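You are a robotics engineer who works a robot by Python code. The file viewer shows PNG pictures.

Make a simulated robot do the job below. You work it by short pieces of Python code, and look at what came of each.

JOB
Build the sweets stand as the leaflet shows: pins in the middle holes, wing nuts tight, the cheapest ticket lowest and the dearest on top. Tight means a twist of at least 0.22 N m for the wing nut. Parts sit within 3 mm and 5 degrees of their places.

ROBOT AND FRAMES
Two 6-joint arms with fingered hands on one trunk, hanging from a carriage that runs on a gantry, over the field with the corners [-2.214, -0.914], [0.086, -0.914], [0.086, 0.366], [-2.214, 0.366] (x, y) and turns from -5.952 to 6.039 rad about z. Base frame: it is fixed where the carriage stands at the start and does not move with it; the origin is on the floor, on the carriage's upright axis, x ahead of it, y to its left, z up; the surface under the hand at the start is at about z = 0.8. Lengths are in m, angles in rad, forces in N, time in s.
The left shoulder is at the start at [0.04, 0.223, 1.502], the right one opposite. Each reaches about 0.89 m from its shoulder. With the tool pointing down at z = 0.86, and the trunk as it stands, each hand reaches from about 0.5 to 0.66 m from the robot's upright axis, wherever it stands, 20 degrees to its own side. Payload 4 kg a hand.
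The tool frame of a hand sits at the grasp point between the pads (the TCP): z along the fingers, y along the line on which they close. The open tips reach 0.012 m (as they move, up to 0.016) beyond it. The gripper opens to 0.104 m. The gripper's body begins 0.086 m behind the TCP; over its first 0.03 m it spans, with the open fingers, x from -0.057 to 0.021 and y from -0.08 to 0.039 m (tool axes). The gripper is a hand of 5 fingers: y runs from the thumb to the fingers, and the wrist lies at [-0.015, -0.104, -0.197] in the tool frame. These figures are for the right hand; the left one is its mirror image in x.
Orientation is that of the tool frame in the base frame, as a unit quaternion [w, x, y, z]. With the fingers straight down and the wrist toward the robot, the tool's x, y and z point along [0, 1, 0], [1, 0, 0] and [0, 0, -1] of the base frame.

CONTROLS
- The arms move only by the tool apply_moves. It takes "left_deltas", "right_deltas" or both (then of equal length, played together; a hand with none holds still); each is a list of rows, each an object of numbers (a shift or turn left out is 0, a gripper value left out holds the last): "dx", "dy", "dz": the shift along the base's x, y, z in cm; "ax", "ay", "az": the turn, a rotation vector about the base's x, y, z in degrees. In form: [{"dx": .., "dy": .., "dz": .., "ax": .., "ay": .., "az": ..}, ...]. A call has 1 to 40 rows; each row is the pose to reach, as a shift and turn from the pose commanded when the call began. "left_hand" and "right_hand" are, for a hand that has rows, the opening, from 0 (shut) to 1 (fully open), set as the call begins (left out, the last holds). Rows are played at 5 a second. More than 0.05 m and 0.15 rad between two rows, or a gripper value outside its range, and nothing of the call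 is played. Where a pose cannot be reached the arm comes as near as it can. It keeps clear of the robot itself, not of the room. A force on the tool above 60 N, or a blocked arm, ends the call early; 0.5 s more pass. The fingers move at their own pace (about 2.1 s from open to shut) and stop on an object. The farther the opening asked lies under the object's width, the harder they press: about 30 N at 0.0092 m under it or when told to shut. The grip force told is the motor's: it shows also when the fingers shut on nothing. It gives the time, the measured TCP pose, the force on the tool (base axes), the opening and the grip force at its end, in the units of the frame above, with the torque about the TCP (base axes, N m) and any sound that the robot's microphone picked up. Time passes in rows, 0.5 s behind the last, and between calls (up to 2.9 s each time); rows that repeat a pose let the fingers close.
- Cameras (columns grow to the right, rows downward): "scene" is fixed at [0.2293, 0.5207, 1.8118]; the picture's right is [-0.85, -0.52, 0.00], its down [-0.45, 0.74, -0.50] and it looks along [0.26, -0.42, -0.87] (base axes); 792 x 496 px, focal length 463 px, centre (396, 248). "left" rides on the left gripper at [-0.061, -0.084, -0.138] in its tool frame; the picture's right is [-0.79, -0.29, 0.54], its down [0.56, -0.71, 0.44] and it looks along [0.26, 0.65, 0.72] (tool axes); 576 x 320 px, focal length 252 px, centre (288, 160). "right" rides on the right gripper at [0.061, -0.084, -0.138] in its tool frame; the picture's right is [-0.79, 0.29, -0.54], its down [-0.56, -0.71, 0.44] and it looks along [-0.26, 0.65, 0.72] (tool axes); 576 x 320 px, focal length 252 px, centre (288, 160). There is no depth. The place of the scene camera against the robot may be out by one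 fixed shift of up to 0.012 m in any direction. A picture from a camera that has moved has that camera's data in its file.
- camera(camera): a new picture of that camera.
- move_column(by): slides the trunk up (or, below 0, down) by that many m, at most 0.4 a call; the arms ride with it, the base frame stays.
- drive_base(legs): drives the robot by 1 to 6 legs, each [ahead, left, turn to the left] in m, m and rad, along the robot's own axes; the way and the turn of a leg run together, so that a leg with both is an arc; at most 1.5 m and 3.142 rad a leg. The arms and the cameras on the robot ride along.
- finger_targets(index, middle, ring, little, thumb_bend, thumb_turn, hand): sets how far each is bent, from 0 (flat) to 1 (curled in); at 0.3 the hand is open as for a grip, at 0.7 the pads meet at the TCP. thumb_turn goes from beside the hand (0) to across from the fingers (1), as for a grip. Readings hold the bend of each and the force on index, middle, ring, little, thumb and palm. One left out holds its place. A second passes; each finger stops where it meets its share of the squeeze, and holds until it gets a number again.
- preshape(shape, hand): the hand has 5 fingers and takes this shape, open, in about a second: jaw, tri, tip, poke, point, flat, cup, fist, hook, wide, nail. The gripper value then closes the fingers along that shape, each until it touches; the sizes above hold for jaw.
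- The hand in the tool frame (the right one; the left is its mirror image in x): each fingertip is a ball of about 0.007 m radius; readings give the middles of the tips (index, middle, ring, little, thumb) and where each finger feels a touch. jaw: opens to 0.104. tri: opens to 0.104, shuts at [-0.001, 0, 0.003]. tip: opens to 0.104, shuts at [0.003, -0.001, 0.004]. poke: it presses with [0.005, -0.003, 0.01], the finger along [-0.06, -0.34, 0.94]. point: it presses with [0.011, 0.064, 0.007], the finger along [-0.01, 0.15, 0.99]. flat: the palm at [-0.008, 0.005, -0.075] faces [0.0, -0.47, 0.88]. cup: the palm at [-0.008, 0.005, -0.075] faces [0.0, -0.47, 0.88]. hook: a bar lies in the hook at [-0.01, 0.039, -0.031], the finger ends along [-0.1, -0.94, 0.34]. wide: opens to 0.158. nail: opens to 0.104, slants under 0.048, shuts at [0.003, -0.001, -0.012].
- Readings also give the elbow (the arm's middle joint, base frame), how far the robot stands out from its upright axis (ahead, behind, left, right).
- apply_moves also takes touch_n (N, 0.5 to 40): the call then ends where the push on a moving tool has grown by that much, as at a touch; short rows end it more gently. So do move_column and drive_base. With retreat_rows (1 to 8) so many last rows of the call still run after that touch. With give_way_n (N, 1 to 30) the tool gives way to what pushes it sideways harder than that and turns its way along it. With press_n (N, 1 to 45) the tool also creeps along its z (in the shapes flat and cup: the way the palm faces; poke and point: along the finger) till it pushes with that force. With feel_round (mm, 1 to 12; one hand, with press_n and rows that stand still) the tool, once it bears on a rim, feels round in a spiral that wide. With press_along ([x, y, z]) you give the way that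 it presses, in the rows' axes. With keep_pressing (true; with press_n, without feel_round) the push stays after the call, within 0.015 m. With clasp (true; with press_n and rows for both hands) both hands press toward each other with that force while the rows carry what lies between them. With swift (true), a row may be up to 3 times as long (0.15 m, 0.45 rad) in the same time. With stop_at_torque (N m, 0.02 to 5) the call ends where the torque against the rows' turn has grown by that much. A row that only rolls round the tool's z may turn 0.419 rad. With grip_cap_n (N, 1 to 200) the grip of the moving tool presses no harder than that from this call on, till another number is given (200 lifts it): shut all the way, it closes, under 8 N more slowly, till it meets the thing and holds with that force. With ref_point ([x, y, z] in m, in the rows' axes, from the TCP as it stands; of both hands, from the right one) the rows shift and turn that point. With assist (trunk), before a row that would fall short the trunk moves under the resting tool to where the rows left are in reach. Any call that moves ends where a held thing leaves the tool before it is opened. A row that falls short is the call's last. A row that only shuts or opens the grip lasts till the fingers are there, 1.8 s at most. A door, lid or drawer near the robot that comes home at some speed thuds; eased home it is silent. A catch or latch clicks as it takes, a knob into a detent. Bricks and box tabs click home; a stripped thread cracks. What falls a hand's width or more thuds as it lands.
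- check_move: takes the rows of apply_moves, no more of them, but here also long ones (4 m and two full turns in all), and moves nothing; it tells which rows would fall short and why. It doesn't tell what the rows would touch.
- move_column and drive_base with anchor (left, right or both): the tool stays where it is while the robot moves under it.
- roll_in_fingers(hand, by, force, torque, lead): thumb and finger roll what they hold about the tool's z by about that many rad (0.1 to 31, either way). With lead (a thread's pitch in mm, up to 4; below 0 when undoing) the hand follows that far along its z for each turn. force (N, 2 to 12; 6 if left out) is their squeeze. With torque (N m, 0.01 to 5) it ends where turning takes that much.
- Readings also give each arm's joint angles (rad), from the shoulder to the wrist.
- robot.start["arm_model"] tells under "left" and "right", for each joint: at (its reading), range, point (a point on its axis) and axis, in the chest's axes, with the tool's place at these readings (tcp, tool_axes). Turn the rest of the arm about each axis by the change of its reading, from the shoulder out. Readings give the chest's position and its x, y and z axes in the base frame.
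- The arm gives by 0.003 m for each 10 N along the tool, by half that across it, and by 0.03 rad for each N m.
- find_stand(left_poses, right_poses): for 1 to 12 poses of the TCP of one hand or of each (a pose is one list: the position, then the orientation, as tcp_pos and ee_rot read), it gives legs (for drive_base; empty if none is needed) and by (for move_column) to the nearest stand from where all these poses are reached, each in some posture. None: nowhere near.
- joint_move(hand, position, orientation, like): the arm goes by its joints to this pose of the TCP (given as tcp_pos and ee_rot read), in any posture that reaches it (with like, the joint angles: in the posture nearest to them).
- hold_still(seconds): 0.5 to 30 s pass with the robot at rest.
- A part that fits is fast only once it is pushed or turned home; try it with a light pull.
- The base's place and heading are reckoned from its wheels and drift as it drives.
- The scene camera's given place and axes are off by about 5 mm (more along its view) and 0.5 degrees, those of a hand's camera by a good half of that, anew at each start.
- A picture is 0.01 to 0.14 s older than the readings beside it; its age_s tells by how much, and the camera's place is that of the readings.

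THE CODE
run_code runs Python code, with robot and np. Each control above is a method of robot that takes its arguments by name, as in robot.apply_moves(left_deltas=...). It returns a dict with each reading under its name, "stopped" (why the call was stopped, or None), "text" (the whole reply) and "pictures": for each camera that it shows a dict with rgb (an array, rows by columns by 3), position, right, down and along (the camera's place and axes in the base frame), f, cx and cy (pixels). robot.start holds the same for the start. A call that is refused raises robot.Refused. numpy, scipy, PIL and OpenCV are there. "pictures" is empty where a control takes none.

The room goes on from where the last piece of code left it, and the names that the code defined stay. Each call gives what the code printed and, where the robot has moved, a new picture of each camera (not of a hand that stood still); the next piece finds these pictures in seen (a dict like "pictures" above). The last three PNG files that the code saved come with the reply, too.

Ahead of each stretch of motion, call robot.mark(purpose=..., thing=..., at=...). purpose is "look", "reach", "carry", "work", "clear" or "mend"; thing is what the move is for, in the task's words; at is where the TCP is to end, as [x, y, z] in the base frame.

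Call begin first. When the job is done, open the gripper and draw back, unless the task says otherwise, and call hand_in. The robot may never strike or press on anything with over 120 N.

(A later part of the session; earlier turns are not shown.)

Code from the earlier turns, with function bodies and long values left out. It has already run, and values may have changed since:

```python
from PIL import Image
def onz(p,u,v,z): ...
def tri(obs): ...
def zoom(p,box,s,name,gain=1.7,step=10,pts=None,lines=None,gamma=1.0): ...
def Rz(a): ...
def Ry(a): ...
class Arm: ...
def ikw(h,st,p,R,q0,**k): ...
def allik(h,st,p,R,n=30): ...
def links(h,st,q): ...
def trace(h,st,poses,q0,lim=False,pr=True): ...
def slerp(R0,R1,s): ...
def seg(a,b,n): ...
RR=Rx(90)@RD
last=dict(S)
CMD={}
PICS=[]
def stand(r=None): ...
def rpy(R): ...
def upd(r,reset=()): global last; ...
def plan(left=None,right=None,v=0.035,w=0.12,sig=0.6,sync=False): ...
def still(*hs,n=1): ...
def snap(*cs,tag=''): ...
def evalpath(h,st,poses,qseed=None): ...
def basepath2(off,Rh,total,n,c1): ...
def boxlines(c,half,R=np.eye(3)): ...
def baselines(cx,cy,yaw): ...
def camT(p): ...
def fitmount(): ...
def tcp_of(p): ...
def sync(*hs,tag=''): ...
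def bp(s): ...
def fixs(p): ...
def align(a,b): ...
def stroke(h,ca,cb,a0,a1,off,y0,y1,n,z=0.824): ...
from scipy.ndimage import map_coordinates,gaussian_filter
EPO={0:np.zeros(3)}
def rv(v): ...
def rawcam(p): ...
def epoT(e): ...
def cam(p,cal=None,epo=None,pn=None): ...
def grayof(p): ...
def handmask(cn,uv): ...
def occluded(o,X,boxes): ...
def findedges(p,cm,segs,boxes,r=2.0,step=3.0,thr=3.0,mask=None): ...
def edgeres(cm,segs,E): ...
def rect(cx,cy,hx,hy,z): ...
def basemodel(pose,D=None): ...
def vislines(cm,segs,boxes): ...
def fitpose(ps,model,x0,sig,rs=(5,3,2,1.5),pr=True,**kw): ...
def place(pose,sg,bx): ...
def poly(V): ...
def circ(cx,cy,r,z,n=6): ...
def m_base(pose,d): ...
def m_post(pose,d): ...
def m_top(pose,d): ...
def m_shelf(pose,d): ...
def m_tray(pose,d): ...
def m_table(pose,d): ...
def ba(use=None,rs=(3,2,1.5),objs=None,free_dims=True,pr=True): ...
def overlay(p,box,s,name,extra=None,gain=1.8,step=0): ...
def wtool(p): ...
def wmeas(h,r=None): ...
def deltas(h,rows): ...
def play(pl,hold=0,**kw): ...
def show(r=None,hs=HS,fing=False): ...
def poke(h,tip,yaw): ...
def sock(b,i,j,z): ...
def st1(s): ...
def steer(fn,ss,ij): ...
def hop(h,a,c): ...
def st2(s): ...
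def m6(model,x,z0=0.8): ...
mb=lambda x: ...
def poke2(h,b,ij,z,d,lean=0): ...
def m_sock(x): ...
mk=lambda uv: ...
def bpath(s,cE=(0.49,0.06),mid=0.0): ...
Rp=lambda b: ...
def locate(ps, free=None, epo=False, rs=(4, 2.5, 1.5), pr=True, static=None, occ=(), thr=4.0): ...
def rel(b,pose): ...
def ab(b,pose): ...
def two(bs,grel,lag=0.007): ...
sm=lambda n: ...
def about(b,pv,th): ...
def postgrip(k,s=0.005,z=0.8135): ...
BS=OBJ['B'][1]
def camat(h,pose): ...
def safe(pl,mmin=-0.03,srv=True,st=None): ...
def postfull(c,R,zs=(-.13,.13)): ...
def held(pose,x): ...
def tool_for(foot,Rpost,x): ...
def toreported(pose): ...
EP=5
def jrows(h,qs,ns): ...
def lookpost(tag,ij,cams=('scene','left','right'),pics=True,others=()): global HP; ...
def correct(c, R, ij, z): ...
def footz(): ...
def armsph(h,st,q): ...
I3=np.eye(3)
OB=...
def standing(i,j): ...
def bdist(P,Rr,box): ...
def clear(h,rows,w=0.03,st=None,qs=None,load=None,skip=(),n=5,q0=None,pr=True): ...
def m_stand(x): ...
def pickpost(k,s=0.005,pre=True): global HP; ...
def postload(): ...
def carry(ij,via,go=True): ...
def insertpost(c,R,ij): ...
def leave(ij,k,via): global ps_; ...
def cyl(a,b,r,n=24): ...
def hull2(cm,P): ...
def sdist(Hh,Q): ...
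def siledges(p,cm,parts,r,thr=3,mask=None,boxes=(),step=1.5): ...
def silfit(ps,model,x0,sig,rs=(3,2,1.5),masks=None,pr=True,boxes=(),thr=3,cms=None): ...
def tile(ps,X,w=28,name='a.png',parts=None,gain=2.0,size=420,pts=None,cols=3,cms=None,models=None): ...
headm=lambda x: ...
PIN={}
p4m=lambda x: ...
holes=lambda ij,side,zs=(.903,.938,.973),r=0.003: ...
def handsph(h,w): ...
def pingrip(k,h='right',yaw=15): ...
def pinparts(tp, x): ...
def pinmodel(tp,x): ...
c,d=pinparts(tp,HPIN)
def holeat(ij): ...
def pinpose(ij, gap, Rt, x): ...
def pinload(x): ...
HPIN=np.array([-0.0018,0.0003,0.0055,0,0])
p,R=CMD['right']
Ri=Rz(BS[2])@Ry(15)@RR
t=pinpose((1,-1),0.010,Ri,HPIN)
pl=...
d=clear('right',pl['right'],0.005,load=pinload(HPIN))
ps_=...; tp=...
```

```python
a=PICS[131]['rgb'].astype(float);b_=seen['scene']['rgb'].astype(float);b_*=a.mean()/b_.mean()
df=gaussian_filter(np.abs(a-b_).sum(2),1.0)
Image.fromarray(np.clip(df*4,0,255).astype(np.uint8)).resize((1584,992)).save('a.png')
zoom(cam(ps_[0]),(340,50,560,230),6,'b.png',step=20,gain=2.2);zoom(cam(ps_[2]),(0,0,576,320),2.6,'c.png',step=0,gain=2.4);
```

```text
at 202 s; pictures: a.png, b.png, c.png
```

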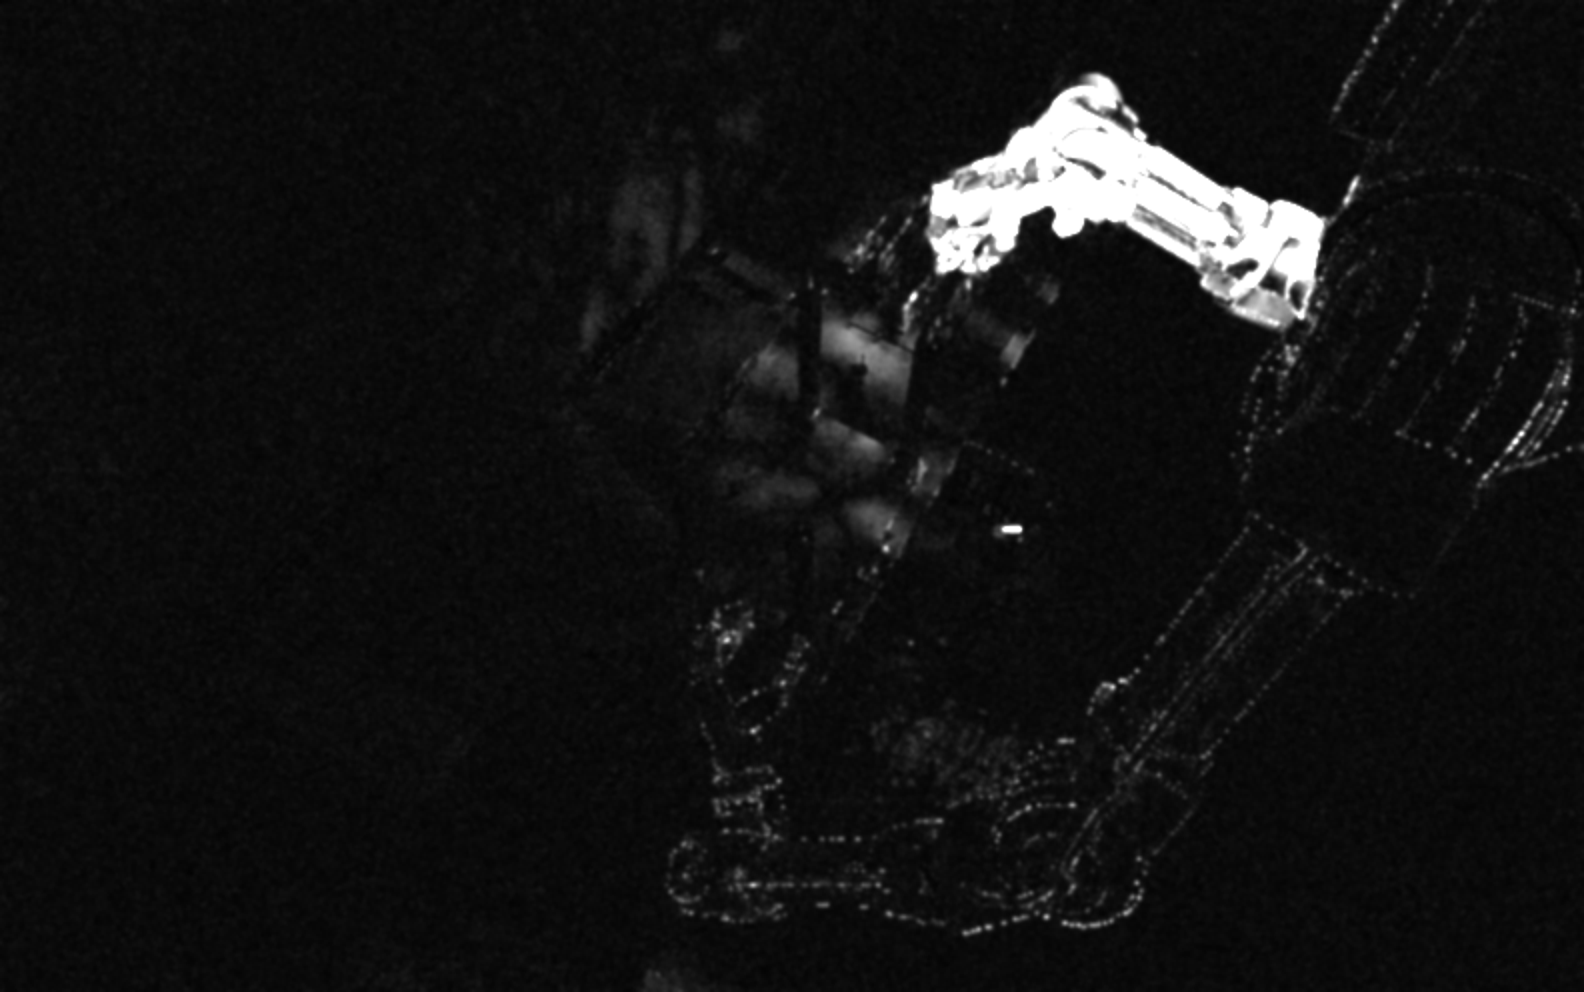

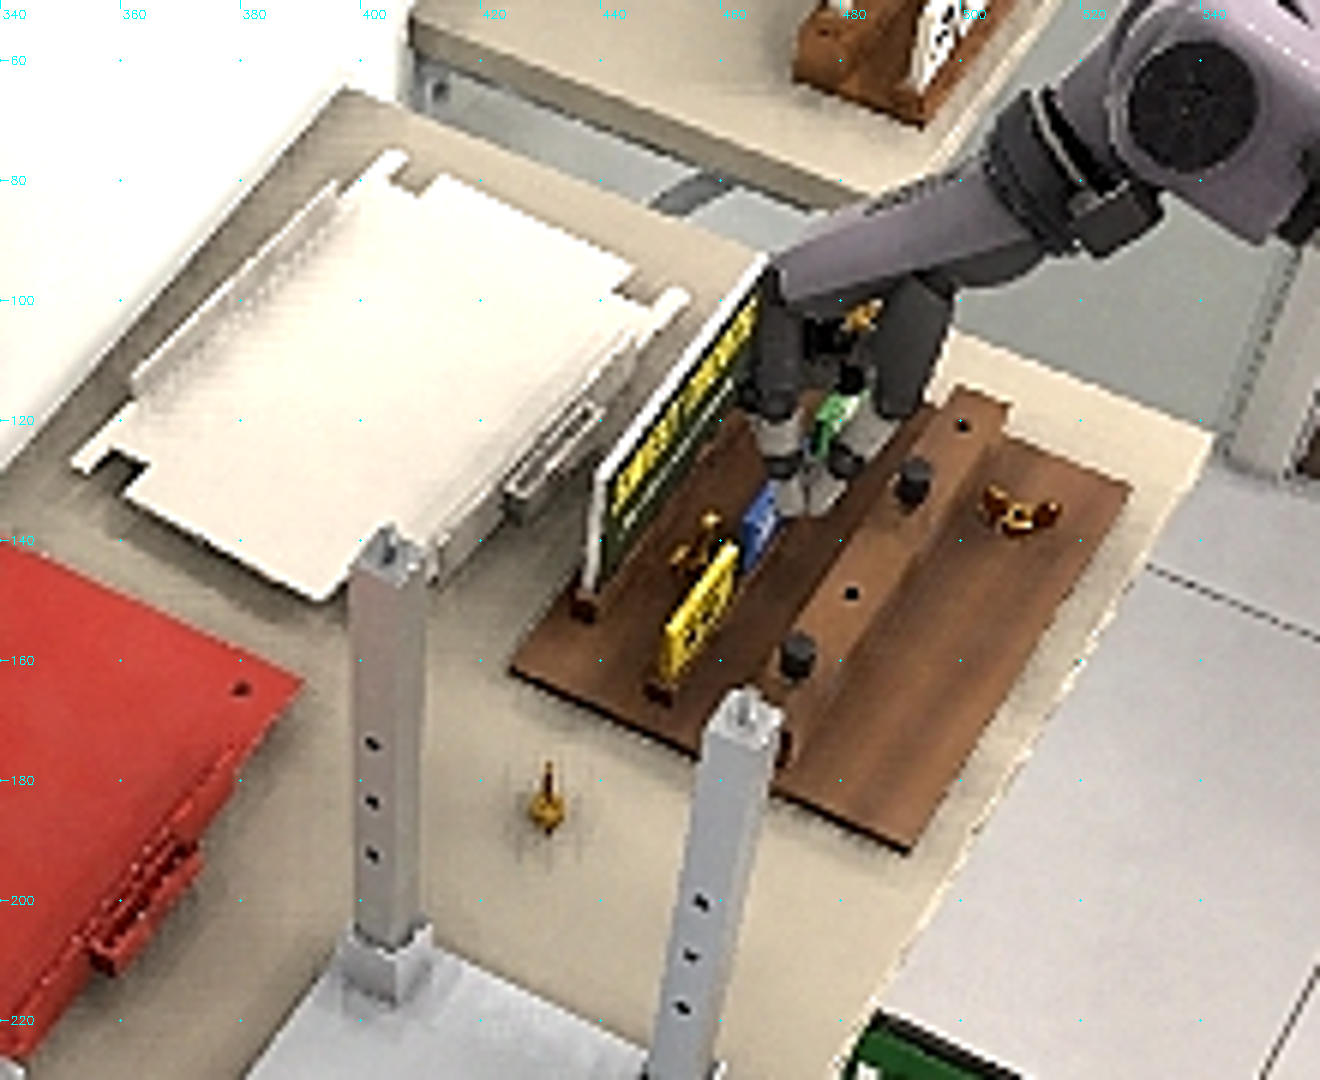

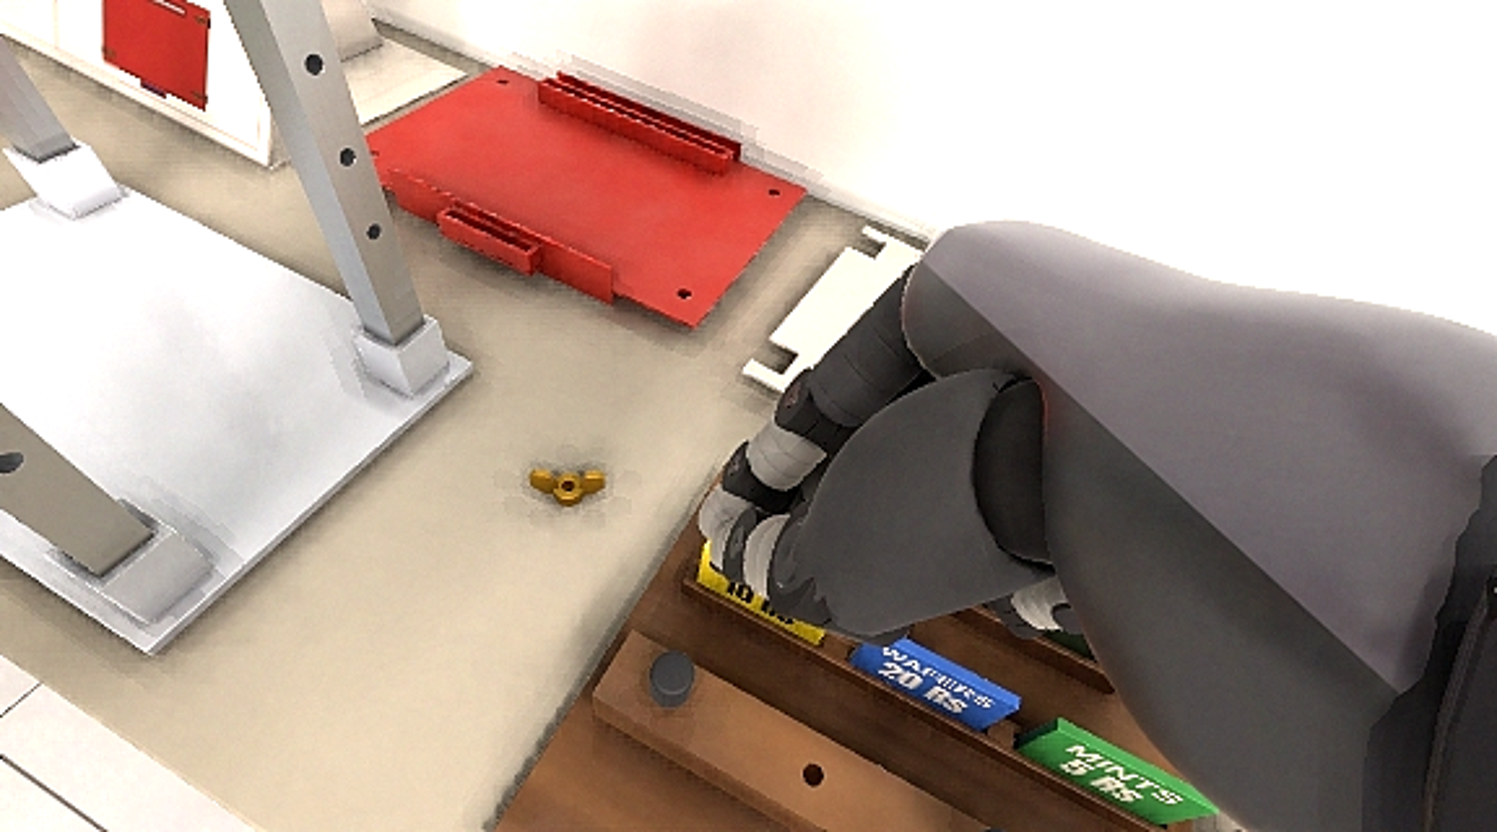

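```python
ps=snap('scene')
print(type(ps))
p=ps[0] if isinstance(ps,list) else ps
import inspect
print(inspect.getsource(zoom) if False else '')
print(p.keys() if isinstance(p,dict) else p)
```

```text
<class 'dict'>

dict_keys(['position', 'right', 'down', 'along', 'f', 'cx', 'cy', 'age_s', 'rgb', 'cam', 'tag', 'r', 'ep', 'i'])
at 204 s; pictures: none, as the robot has not moved
```

```python
from PIL import Image
import inspect
Image.fromarray(p['rgb']).resize((1584,992),Image.LANCZOS).save('full.png')
zoom(cam(p),(420,210,545,340),8,'z.png')
```

```text
at 204 s; pictures: full.png, z.png
```

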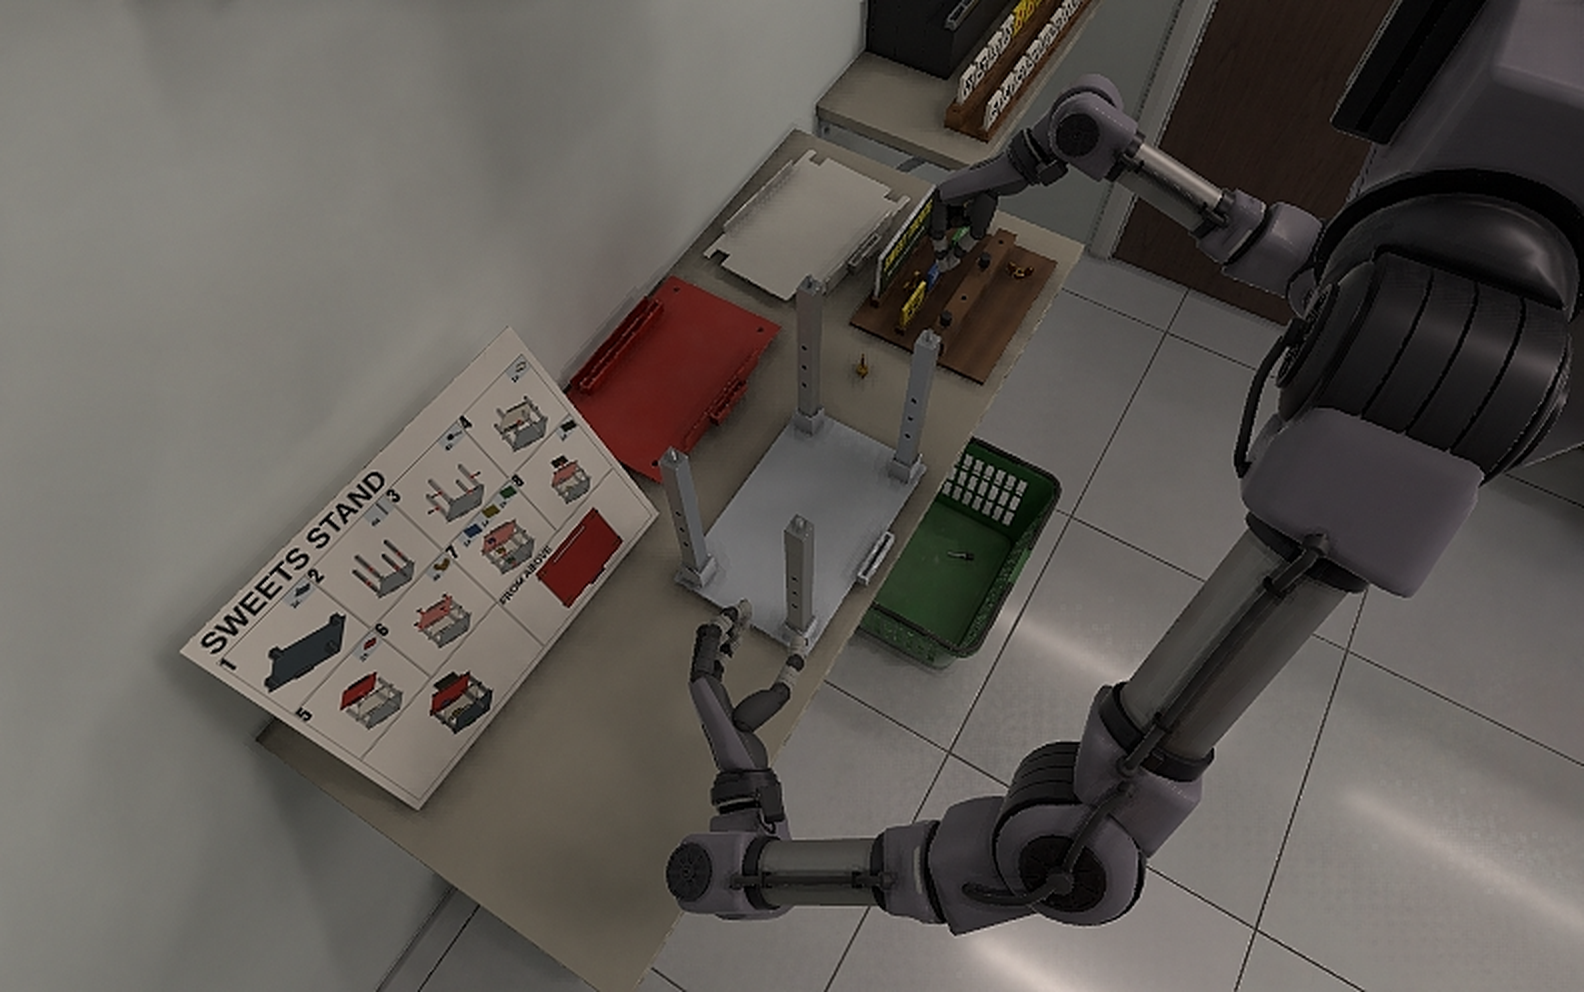

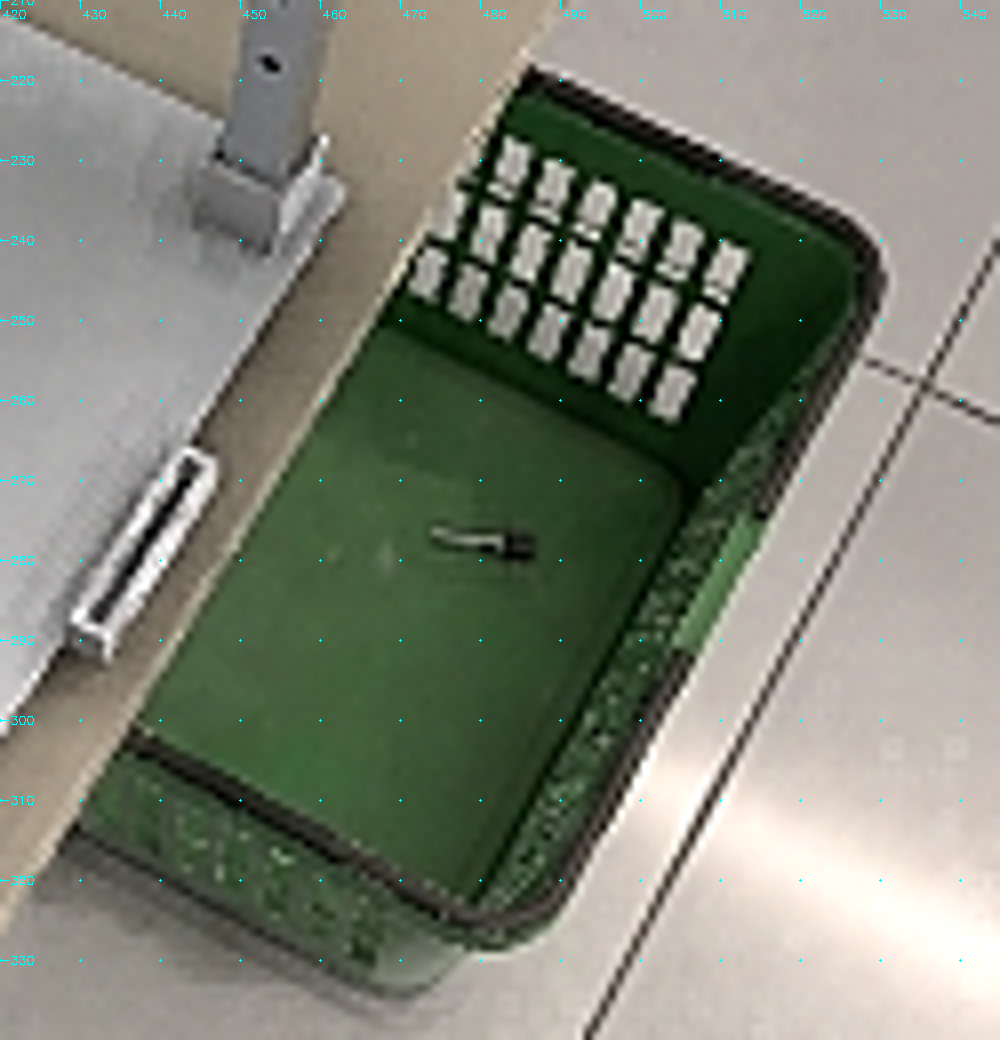

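```python
c=cam(p)
for z in (0.0,0.01,0.02):
    print(z,'head',onz(c,484.5,278,z),'tip',onz(c,474,277,z))
for nm,uv in dict(floorcorner=(506.5,271),floor2=(467.5,250),outbot=(470,334),outbot2=(428,314.5)).items(): print(nm,onz(c,*uv,0.005))
for z in (0.15,0.2,0.25,0.3):
    print(z,[np.round(onz(c,*uv,z),3) for uv in [(486,219),(531,241),(484,329),(436,302)]])
print(last['text'] if 'text' in last else last)
print(robot.start.keys())
print(robot.start['text'])
```

```text
0.0 head [ 0.3735 -0.4145 -0.    ] tip [ 0.4145 -0.3955  0.    ]
0.01 head [ 0.3728 -0.4093  0.01  ] tip [ 0.4135 -0.3905  0.01  ]
0.02 head [ 0.372  -0.4042  0.02  ] tip [ 0.4126 -0.3854  0.02  ]
floorcorner [ 0.306  -0.4913  0.005 ]
floor2 [ 0.4983 -0.4979  0.005 ]
outbot [ 0.3139 -0.1552  0.005 ]
outbot2 [ 0.5003 -0.141   0.005 ]
0.15 [array([ 0.478, -0.592,  0.15 ]), array([ 0.272, -0.589,  0.15 ]), array([ 0.272, -0.145,  0.15 ]), array([ 0.478, -0.149,  0.15 ])]
0.2 [array([ 0.471, -0.558,  0.2  ]), array([ 0.271, -0.556,  0.2  ]), array([ 0.271, -0.125,  0.2  ]), array([ 0.471, -0.128,  0.2  ])]
0.25 [array([ 0.464, -0.525,  0.25 ]), array([ 0.27 , -0.522,  0.25 ]), array([ 0.27 , -0.105,  0.25 ]), array([ 0.464, -0.108,  0.25 ])]
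0.3 [array([ 0.457, -0.491,  0.3  ]), array([ 0.269, -0.489,  0.3  ]), array([ 0.269, -0.085,  0.3  ]), array([ 0.457, -0.088,  0.3  ])]
t: 201.8
left_tcp_pos: [0.4332, 0.2488, 0.9524]
left_ee_rot: [0.515, 0.513, 0.488, -0.484]
left_force: [0.1, -0.1, 0.9]
left_wrist_torque: [0.01, 0.01, -0.02]
left_width: 0.0469
left_grip_force: 0.0
left_shape: jaw
left_bend: [0.52, 0.52, 0.52, 0.52, 0.52, 1.0]
left_finger forces: [0.0, 0.0, 0.0, 0.1, 0.0, 0.0]
left_fingertips: [[-0.0075, 0.0293, 0.0043], [0.0097, 0.0314, 0.0042], [0.0281, 0.0304, -0.0007], [0.0494, 0.031, -0.0122], [-0.0006, -0.0322, 0.0029]]
left_joint angles: [-0.028, 0.672, 0.0, 0.904, 2.494, -1.438, -0.586]
left_elbow: [0.1351, 0.3307, 1.1582]
right_tcp_pos: [0.4991, -0.2815, 0.9459]
right_ee_rot: [-0.174, 0.638, 0.738, 0.135]
right_force: [-1.1, 0.4, -0.1]
right_wrist_torque: [0.01, -0.02, 0.0]
right_width: 0.0001
right_grip_force: 29.8
right_shape: tri
right_bend: [0.68, 0.73, 0.96, 0.97, 0.7, 1.0]
right_finger forces: [0.0, 0.1, 0.0, 0.0, 0.2, 0.0]
right_fingertips: [[0.0059, 0.0057, 0.0053], [-0.0102, -0.0013, 0.0013], [-0.026, -0.0073, -0.0563], [-0.0423, -0.0093, -0.0622], [0.0012, -0.0029, 0.0019]]
right_joint angles: [-0.155, 0.047, 0.0, 2.016, 0.492, -1.257, 0.033]
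right_elbow: [0.0986, -0.3488, 1.0839]
right joints allow a turn about the tool's z of: [0.524, -1.92]
trunk travel left (down, up): [-0.603, 0.197]
robot x, y, heading: [0.0792, -0.1061, 0.013]
stands out: [0.468, 0.094, 0.624, 0.34]
chest position: [0.0782, -0.1074, 1.4309]
chest axes: [[0.9999, 0.0126, -0.0002], [-0.0126, 0.9999, 0.0001], [0.0002, -0.0001, 1.0]]
heard: thud
stops so far: 1, the hardest at 65 N
stopped in row 7 (right hand): the held thing left the tool; the commanded pose is now the measured one
dict_keys(['stopped', 'text', 't', 'left_tcp_pos', 'left_ee_rot', 'left_force', 'left_wrist_torque', 'left_width', 'left_grip_force', 'left_shape', 'left_bend', 'left_finger forces', 'left_fingertips', 'left_joint angles', 'left_elbow', 'right_tcp_pos', 'right_ee_rot', 'right_force', 'right_wrist_torque', 'right_width', 'right_grip_force', 'right_shape', 'right_bend', 'right_finger forces', 'right_fingertips', 'right_joint angles', 'right_elbow', 'trunk travel left (down, up)', 'robot x, y, heading', 'stands out', 'chest position', 'chest axes', 'pictures', 'arm_model'])
t: 0.0
left_tcp_pos: [0.5926, 0.4246, 1.0262]
left_ee_rot: [-0.001, 0.707, 0.707, 0.0]
left_force: [0.6, 0.8, -0.4]
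left_wrist_torque: [-0.02, -0.01, 0.02]
left_width: 0.1038
left_grip_force: 0.1
left_shape: jaw
left_bend: [0.3, 0.3, 0.3, 0.3, 0.3, 0.98]
left_finger forces: [0.0, 0.0, 0.1, 0.0, 0.0, 0.1]
left_fingertips: [[-0.011, 0.0579, 0.003], [0.0091, 0.0595, 0.0039], [0.0314, 0.059, 0.0002], [0.0545, 0.0544, -0.0183], [0.0006, -0.0585, 0.0018]]
left_joint angles: [0.368, 0.353, 0.0, 1.328, 0.387, -1.066, -0.094]
left_elbow: [0.1843, 0.3387, 1.2167]
right_tcp_pos: [0.4311, -0.4389, 1.0997]
right_ee_rot: [0.0, 0.707, 0.707, 0.0]
right_force: [0.5, 0.2, -0.1]
right_wrist_torque: [0.01, 0.02, 0.0]
right_width: 0.1038
right_grip_force: 0.0
right_shape: jaw
right_bend: [0.3, 0.3, 0.3, 0.3, 0.3, 0.98]
right_finger forces: [0.0, 0.1, 0.0, 0.0, 0.1, 0.0]
right_fingertips: [[0.0107, 0.0587, 0.0026], [-0.0097, 0.0594, 0.0039], [-0.031, 0.0594, 0.0004], [-0.0553, 0.055, -0.018], [-0.0004, -0.0589, 0.0026]]
right_joint angles: [-0.288, 0.904, 0.0, 2.07, 0.585, -1.012, 0.459]
right_elbow: [0.0097, -0.4931, 1.2886]
trunk travel left (down, up): [-0.675, 0.125]
robot x, y, heading: [0.0033, -0.0008, -0.006]
stands out: [0.668, 0.094, 0.487, 0.573]
chest position: [-0.0006, 0.0006, 1.5019]
chest axes: [[1.0, 0.0, 0.0], [0.0, 1.0, 0.0], [0.0, 0.0, 1.0]]
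at 204 s; pictures: none, as the robot has not moved
```

```python
ims=[]
for i in (129,130,133):
    q=PICS[i]
    a=np.clip(q['rgb'].astype(float)*1.7,0,255).astype(np.uint8)
    ims.append(Image.fromarray(a).crop((220,60,400,200)).resize((720,560),Image.LANCZOS))
W=Image.new('RGB',(1440,1120))
for k,im in enumerate(ims): W.paste(im,((k%2)*720,(k//2)*560))
W.save('a.png')
Image.fromarray(np.clip(PICS[133]['rgb'].astype(float)*1.7,0,255).astype(np.uint8)).resize((1152,640),Image.LANCZOS).save('b.png')
```

```text
at 204 s; pictures: a.png, b.png
```

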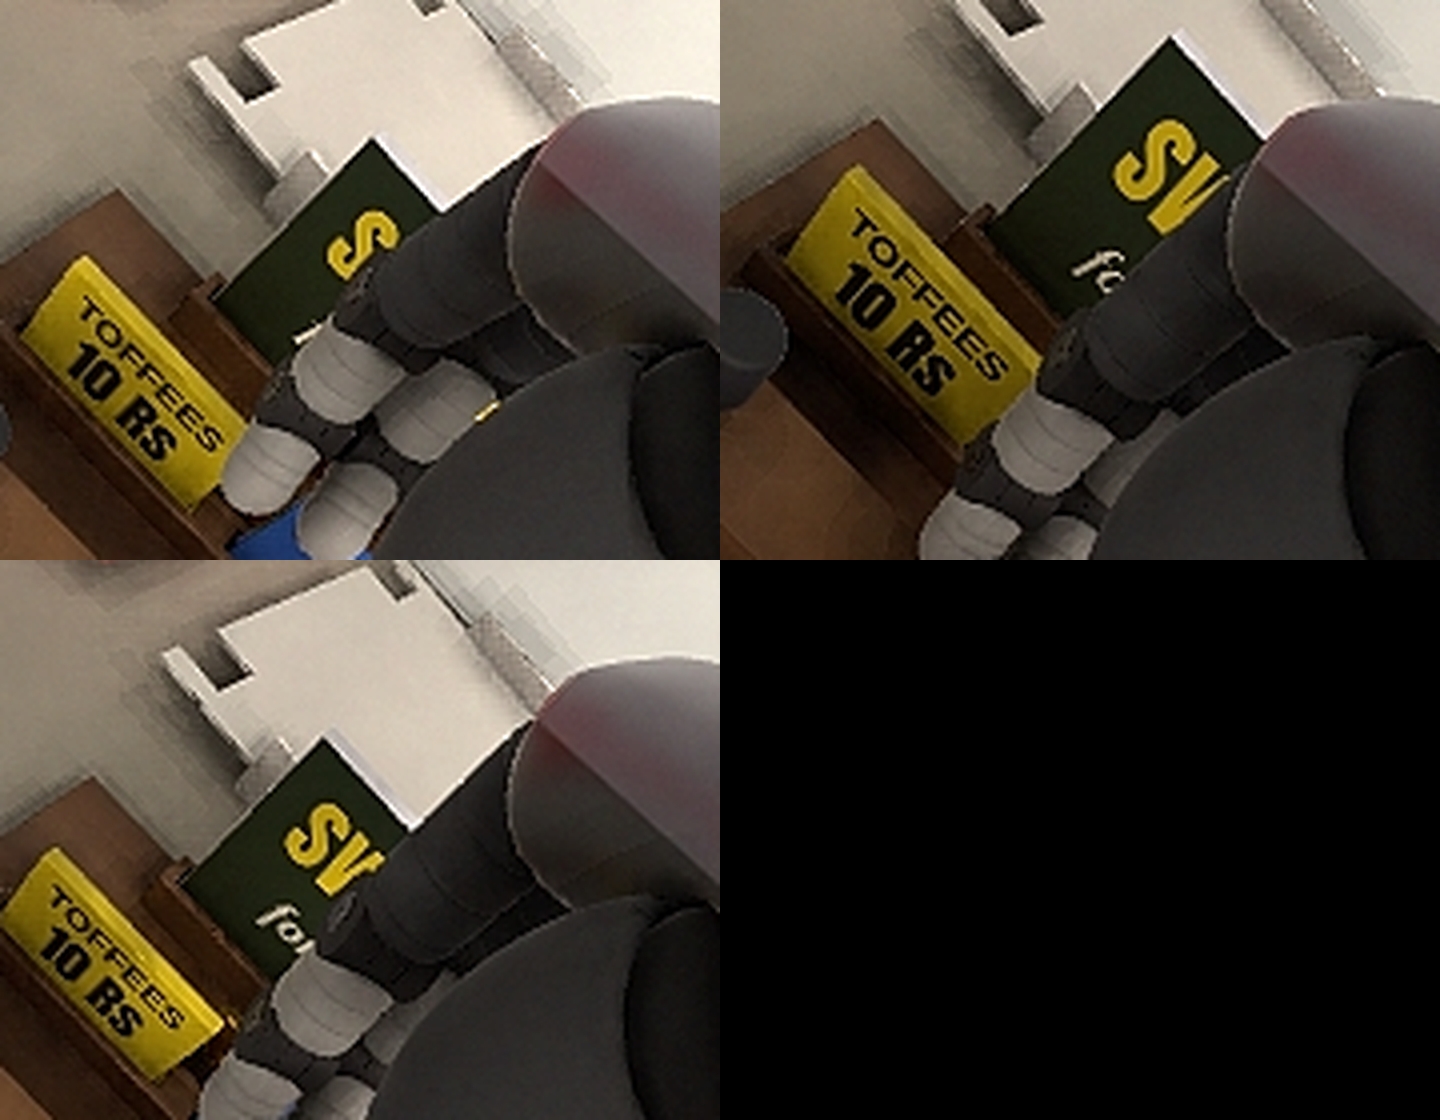

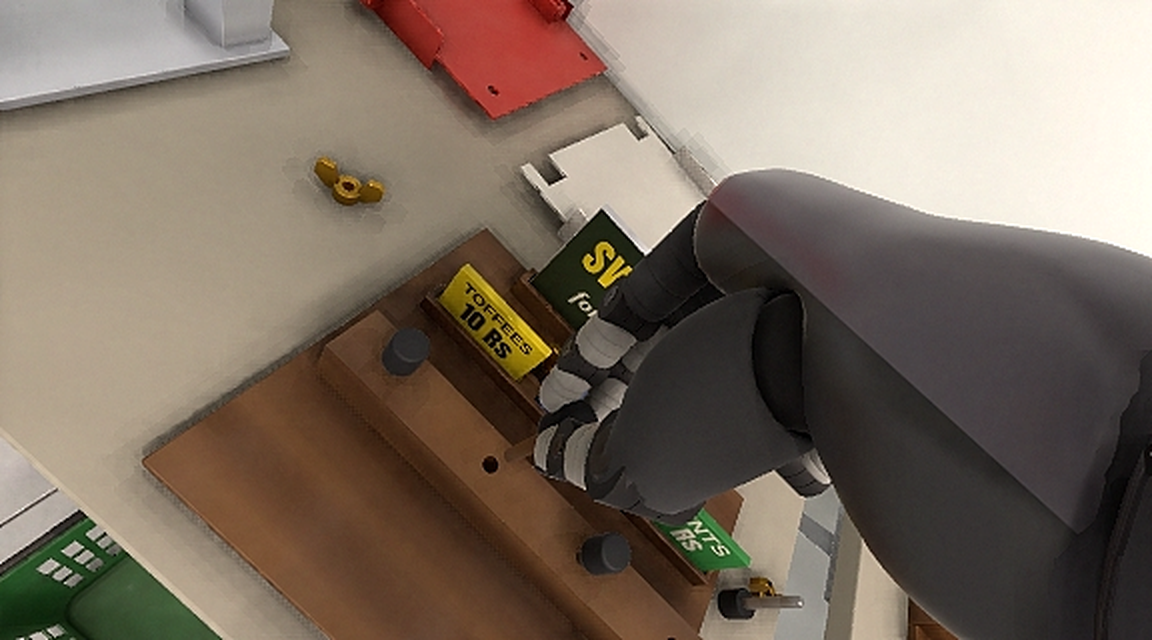

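```python
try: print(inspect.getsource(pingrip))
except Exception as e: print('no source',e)
print(pingrip(1)); print(pingrip(3))
print(holeat((1,-1)),holeat((-1,-1)))
Ri=Rz(BS[2])@Ry(12)@RR
print(BS)
print(pinpose((1,-1),0.01,Ri,HPIN))
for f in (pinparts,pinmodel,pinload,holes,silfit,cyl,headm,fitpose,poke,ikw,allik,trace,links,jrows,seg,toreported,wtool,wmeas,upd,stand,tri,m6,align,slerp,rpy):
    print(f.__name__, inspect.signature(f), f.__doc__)
print(pinparts(CMD['right'],HPIN) if False else '')
print(CMD)
print(EPO, EP)
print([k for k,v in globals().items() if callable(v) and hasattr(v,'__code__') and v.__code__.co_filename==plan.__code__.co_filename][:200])
print(plan.__code__.co_filename)
```

```text
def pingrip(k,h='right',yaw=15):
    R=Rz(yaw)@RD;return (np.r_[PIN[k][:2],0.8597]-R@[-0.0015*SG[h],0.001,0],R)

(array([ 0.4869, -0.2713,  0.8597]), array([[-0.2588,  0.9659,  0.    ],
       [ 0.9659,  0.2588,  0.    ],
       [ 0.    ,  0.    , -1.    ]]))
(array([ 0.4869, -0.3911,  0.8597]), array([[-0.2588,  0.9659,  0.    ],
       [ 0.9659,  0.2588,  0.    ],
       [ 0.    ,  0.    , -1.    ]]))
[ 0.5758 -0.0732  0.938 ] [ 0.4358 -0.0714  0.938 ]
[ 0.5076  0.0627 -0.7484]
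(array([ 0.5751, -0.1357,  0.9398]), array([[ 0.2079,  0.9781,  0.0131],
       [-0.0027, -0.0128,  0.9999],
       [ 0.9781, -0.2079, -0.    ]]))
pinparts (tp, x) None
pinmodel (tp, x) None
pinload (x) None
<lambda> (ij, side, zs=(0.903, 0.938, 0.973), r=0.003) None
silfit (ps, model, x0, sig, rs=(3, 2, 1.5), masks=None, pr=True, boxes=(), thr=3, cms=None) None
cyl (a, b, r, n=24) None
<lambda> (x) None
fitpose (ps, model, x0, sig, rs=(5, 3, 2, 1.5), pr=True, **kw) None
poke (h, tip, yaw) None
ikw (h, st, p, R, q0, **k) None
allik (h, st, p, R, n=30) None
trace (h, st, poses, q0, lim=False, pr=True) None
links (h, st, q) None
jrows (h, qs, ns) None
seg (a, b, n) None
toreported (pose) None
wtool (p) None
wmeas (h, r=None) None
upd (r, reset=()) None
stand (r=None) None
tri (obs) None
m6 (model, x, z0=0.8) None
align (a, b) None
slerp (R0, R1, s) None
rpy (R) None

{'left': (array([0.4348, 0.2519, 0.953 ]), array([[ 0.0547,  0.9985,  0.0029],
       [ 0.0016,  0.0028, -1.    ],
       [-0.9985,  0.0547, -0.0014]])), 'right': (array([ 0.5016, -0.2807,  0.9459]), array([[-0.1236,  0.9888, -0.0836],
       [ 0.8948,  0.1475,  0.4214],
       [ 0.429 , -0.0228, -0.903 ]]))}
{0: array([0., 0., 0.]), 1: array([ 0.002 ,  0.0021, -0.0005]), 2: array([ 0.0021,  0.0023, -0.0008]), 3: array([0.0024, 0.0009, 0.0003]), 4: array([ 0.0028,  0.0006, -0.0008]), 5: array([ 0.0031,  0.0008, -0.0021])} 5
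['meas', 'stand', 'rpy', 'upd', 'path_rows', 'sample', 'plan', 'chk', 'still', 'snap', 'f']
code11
at 204 s; pictures: none, as the robot has not moved
```

```python
g=pingrip(1,'right',15);g=(np.r_[g[0][:2],0.8585],g[1])
hov=(g[0]+[0,0,0.028],g[1])
pl=plan(right=[(hov[0]+[0.003,-0.002,0.02],hov[1]),(hov[0],hov[1],0.015)],v=0.02,w=0.1)
safe(pl);clear('right',pl['right']+[g],0.031,skip=('pin1',))
robot.mark(purpose='reach',thing='pin',at=list(g[0]))
r=play(pl,right_hand=0.3,grip_cap_n=8);show(hs=['right'],fing=True)
ps=snap('right','left','scene',tag='pin1hover')
locate(ps[:1]);print(wtool(ps[0])[0],rpy(wtool(ps[0])[1]),CMD['right'][0])
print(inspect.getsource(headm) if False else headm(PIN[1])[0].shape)
tile(ps,np.r_[PIN[1][:2],0.855],w=[45,40,22],parts=headm(PIN[1]),size=500)
```

```text
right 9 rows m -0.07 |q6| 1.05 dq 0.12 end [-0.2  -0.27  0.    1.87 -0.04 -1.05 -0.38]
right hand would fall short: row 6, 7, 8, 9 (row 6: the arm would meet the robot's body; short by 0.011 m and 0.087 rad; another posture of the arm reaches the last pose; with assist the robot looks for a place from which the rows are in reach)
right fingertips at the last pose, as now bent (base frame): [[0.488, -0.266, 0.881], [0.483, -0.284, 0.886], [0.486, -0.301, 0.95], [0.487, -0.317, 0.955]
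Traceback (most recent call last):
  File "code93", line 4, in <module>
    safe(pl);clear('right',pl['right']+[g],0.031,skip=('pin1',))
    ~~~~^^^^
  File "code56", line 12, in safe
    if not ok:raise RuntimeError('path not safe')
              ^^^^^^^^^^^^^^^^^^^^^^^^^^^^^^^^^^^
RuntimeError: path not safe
at 206 s; pictures: scene
```

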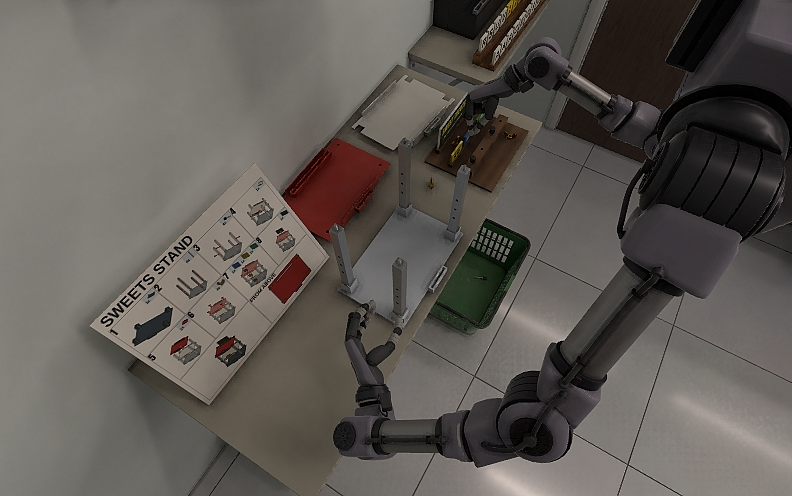

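```python
for yaw in (25,30,35,40,45,55):
    g=pingrip(1,'right',yaw);g=(np.r_[g[0][:2],0.8585],g[1])
    hov=(g[0]+[0,0,0.028],g[1])
    pl=plan(right=[(hov[0]+[0.003,-0.002,0.02],hov[1]),(hov[0],hov[1],0.015)],v=0.02,w=0.1)
    m,qs=evalpath('right',stand(),pl['right']+[g],last['right_joint angles'])
    print(yaw,round(m,2),np.round(qs[-1],2));clear('right',pl['right']+[g],0.031,skip=('pin1',))
```

```text
25 -0.01 [-0.18 -0.19  0.    1.79  0.13 -1.04 -0.55]
  clear right rack-hand0 8mm@10; tickets-hand6 23mm@10; tray-hand0 39mm@10; table-hand0 47mm@10; sign-hand21 51mm@10
30 0.03 [-0.17 -0.16  0.    1.8   0.21 -1.08 -0.63]
  clear right rack-hand0 8mm@10; tickets-hand6 23mm@10; tray-hand0 39mm@10; table-hand0 47mm@10; sign-hand21 49mm@10
35 0.06 [-0.15 -0.13  0.    1.79  0.27 -1.12 -0.71]
  clear right rack-hand0 8mm@11; tickets-hand6 24mm@11; tray-hand0 39mm@11; table-hand0 47mm@11; sign-hand21 48mm@11
40 0.08 [-0.14 -0.1   0.    1.79  0.34 -1.17 -0.78]
  clear right rack-hand0 8mm@11; tickets-hand6 24mm@11; tray-hand0 39mm@11; table-hand0 47mm@11; sign-hand21 47mm@11
45 0.11 [-0.12 -0.08  0.    1.78  0.39 -1.21 -0.86]
  clear right rack-hand0 8mm@12; tickets-hand6 25mm@12; tray-hand0 39mm@12; sign-hand21 46mm@12; table-hand0 47mm@12
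55 0.15 [-0.08 -0.04  0.    1.75  0.49 -1.3  -1.  ]
  clear right rack-hand0 8mm@13; tickets-hand6 27mm@13; tray-hand0 39mm@13; table-hand0 47mm@13; sign-hand21 47mm@13
at 206 s; pictures: none, as the robot has not moved
```

```python
g=pingrip(1,'right',33);g=(np.r_[g[0][:2],0.8585],g[1])
hov=(g[0]+[0,0,0.028],g[1])
pl=plan(right=[(hov[0]+[0.003,-0.002,0.02],hov[1]),(hov[0],hov[1],0.015)],v=0.02,w=0.1)
safe(pl)
robot.mark(purpose='reach',thing='pin',at=list(g[0]))
r=play(pl,right_hand=0.3,grip_cap_n=8);show(hs=['right'],fing=True)
ps=snap('right','left','scene',tag='pin1hover')
locate(ps[:1]);print(wtool(ps[0])[0],rpy(wtool(ps[0])[1]),CMD['right'][0])
tile(ps,np.r_[PIN[1][:2],0.855],w=[45,40,22],parts=headm(PIN[1]),size=500)
```

```text
right 10 rows m 0.04 |q6| 1.19 dq 0.11 end [-0.16 -0.16  0.    1.88  0.23 -1.19 -0.66]
t 210.6 stopped: None | stand [ 0.078 -0.108  1.431  0.013]
  right [ 0.4866 -0.2724  0.8857] [ 0.  0. 33.] err [-0.  -0.6 -0.8] [0. 0. 0.] F [0.5, 0.5, 0.2] T [0.03, 0.02, 0.0] w 0.0318 g 0.1 q [-0.17 -0.15  0.    1.9   0.23 -1.19 -0.66]
    ff [0.0, 0.0, 0.1, 0.1, 0.0, 0.0] tips [[0.0077, 0.0236, 0.0044], [-0.0104, 0.0219, 0.0038], [-0.026, -0.0068, -0.055], [-0.0422, -0.0102, -0.062], [-0.0007, -0.0238, 0.0033]]
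   stops so far: 1, the hardest at 65 N
epo [ 0.0031  0.0008 -0.0021] r/T:15(0.16) r/TR:16(0.35) r/B:109(0.25) r/S1-1:9(0.17)
[ 0.4855 -0.272   0.8855] [ 0.1 -0.1 32.9] [ 0.4866 -0.2718  0.8865]
at 211 s; pictures: scene, right, a.png
```

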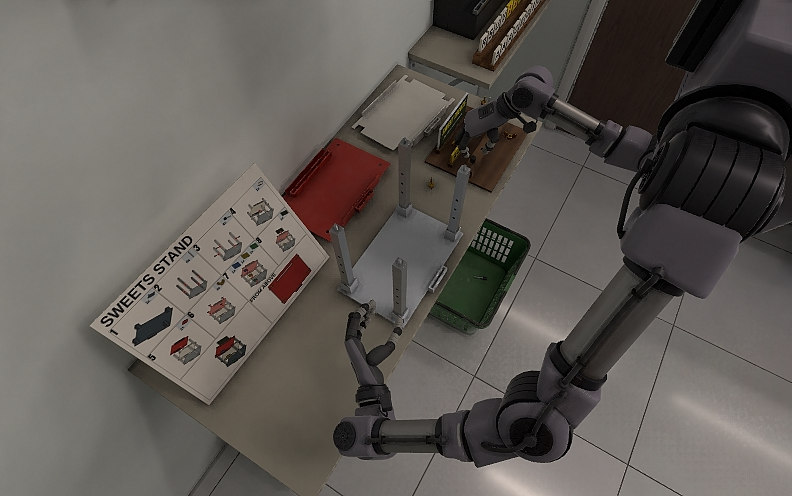

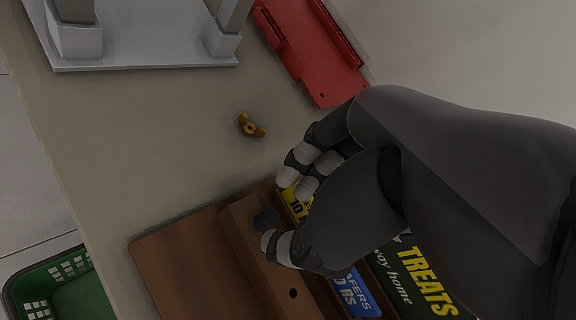

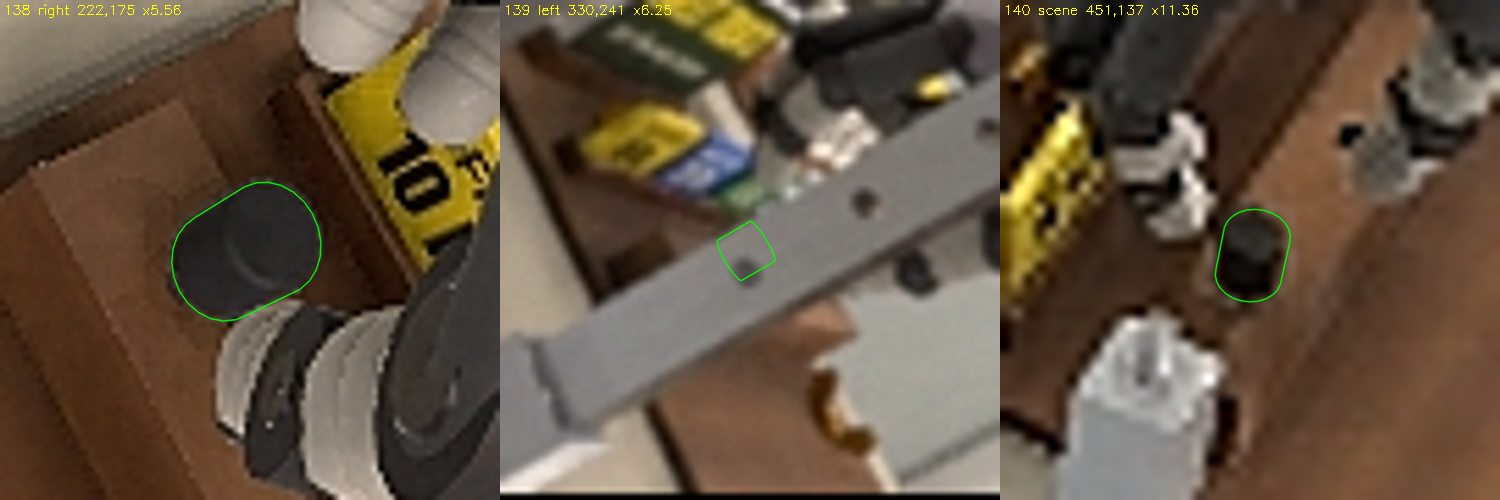

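```python
g2=(g[0]+[0.0008,0,0.0003],g[1])
pl=plan(right=[g2],v=0.012,sig=0.5)
r=play(safe(pl));show(hs=['right'])
r=play(still('right',n=6),right_hand=0.0,grip_cap_n=8);show(hs=['right'],fing=True)
def circ(t):
    P=np.array(t)[[0,1,4],:2];A=2*(P[1:]-P[0]);b=(P[1:]**2).sum(1)-(P[0]**2).sum();c=np.linalg.solve(A,b)
    return np.round(c*1000,1),round(np.linalg.norm(P[0]-c)*1000,1),np.round(np.degrees(np.arctan2(*(P-c).T[::-1])))
print(circ(last['right_fingertips']))
pg=snap('right',tag='pin1grip');locate([pg]);print(wtool(pg)[0])
tile([pg],np.r_[PIN[1][:2],0.855],w=45,parts=headm(PIN[1]),size=600)
```

```text
right 5 rows m 0.04 |q6| 1.11 dq 0.04 end [-0.16 -0.14  0.    1.79  0.25 -1.11 -0.67]
t 211.9 stopped: None | stand [ 0.078 -0.108  1.431  0.013]
  right [ 0.4871 -0.2729  0.8588] [ 0.1  0.1 32.9] err [-0.3 -1.1  0. ] [ 0.1  0.1 -0.1] F [-0.7, -0.5, -0.1] T [-0.01, -0.04, 0.0] w 0.0318 g 0.0 q [-0.17 -0.14  0.    1.81  0.25 -1.11 -0.68]
   stops so far: 1, the hardest at 65 N
t 214.1 stopped: None | stand [ 0.078 -0.108  1.431  0.013]
  right [ 0.4871 -0.2728  0.8589] [ 0.1  0.1 32.9] err [-0.3 -1.   0.1] [ 0.1  0.1 -0.1] F [-0.3, -0.5, 0.7] T [-0.04, 0.02, 0.02] w 0.0091 g 7.8 q [-0.17 -0.14  0.    1.81  0.25 -1.11 -0.68]
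    ff [3.6, 3.9, 0.0, 0.0, 7.4, 0.0] tips [[0.0056, 0.0106, 0.0039], [-0.0094, 0.0093, 0.0036], [-0.0257, -0.0077, -0.0636], [-0.0425, -0.0091, -0.0681], [0.0004, -0.0134, 0.002]]
   stops so far: 1, the hardest at 65 N
(array([-1. , -0.5]), np.float64(12.9), array([ 59., 131., -84.]))
epo [ 0.0031  0.0008 -0.0021] r/T:20(0.16) r/TR:17(0.33) r/B:54(0.27)
[ 0.4863 -0.2715  0.8583]
at 214 s; pictures: scene, right, a.png
```

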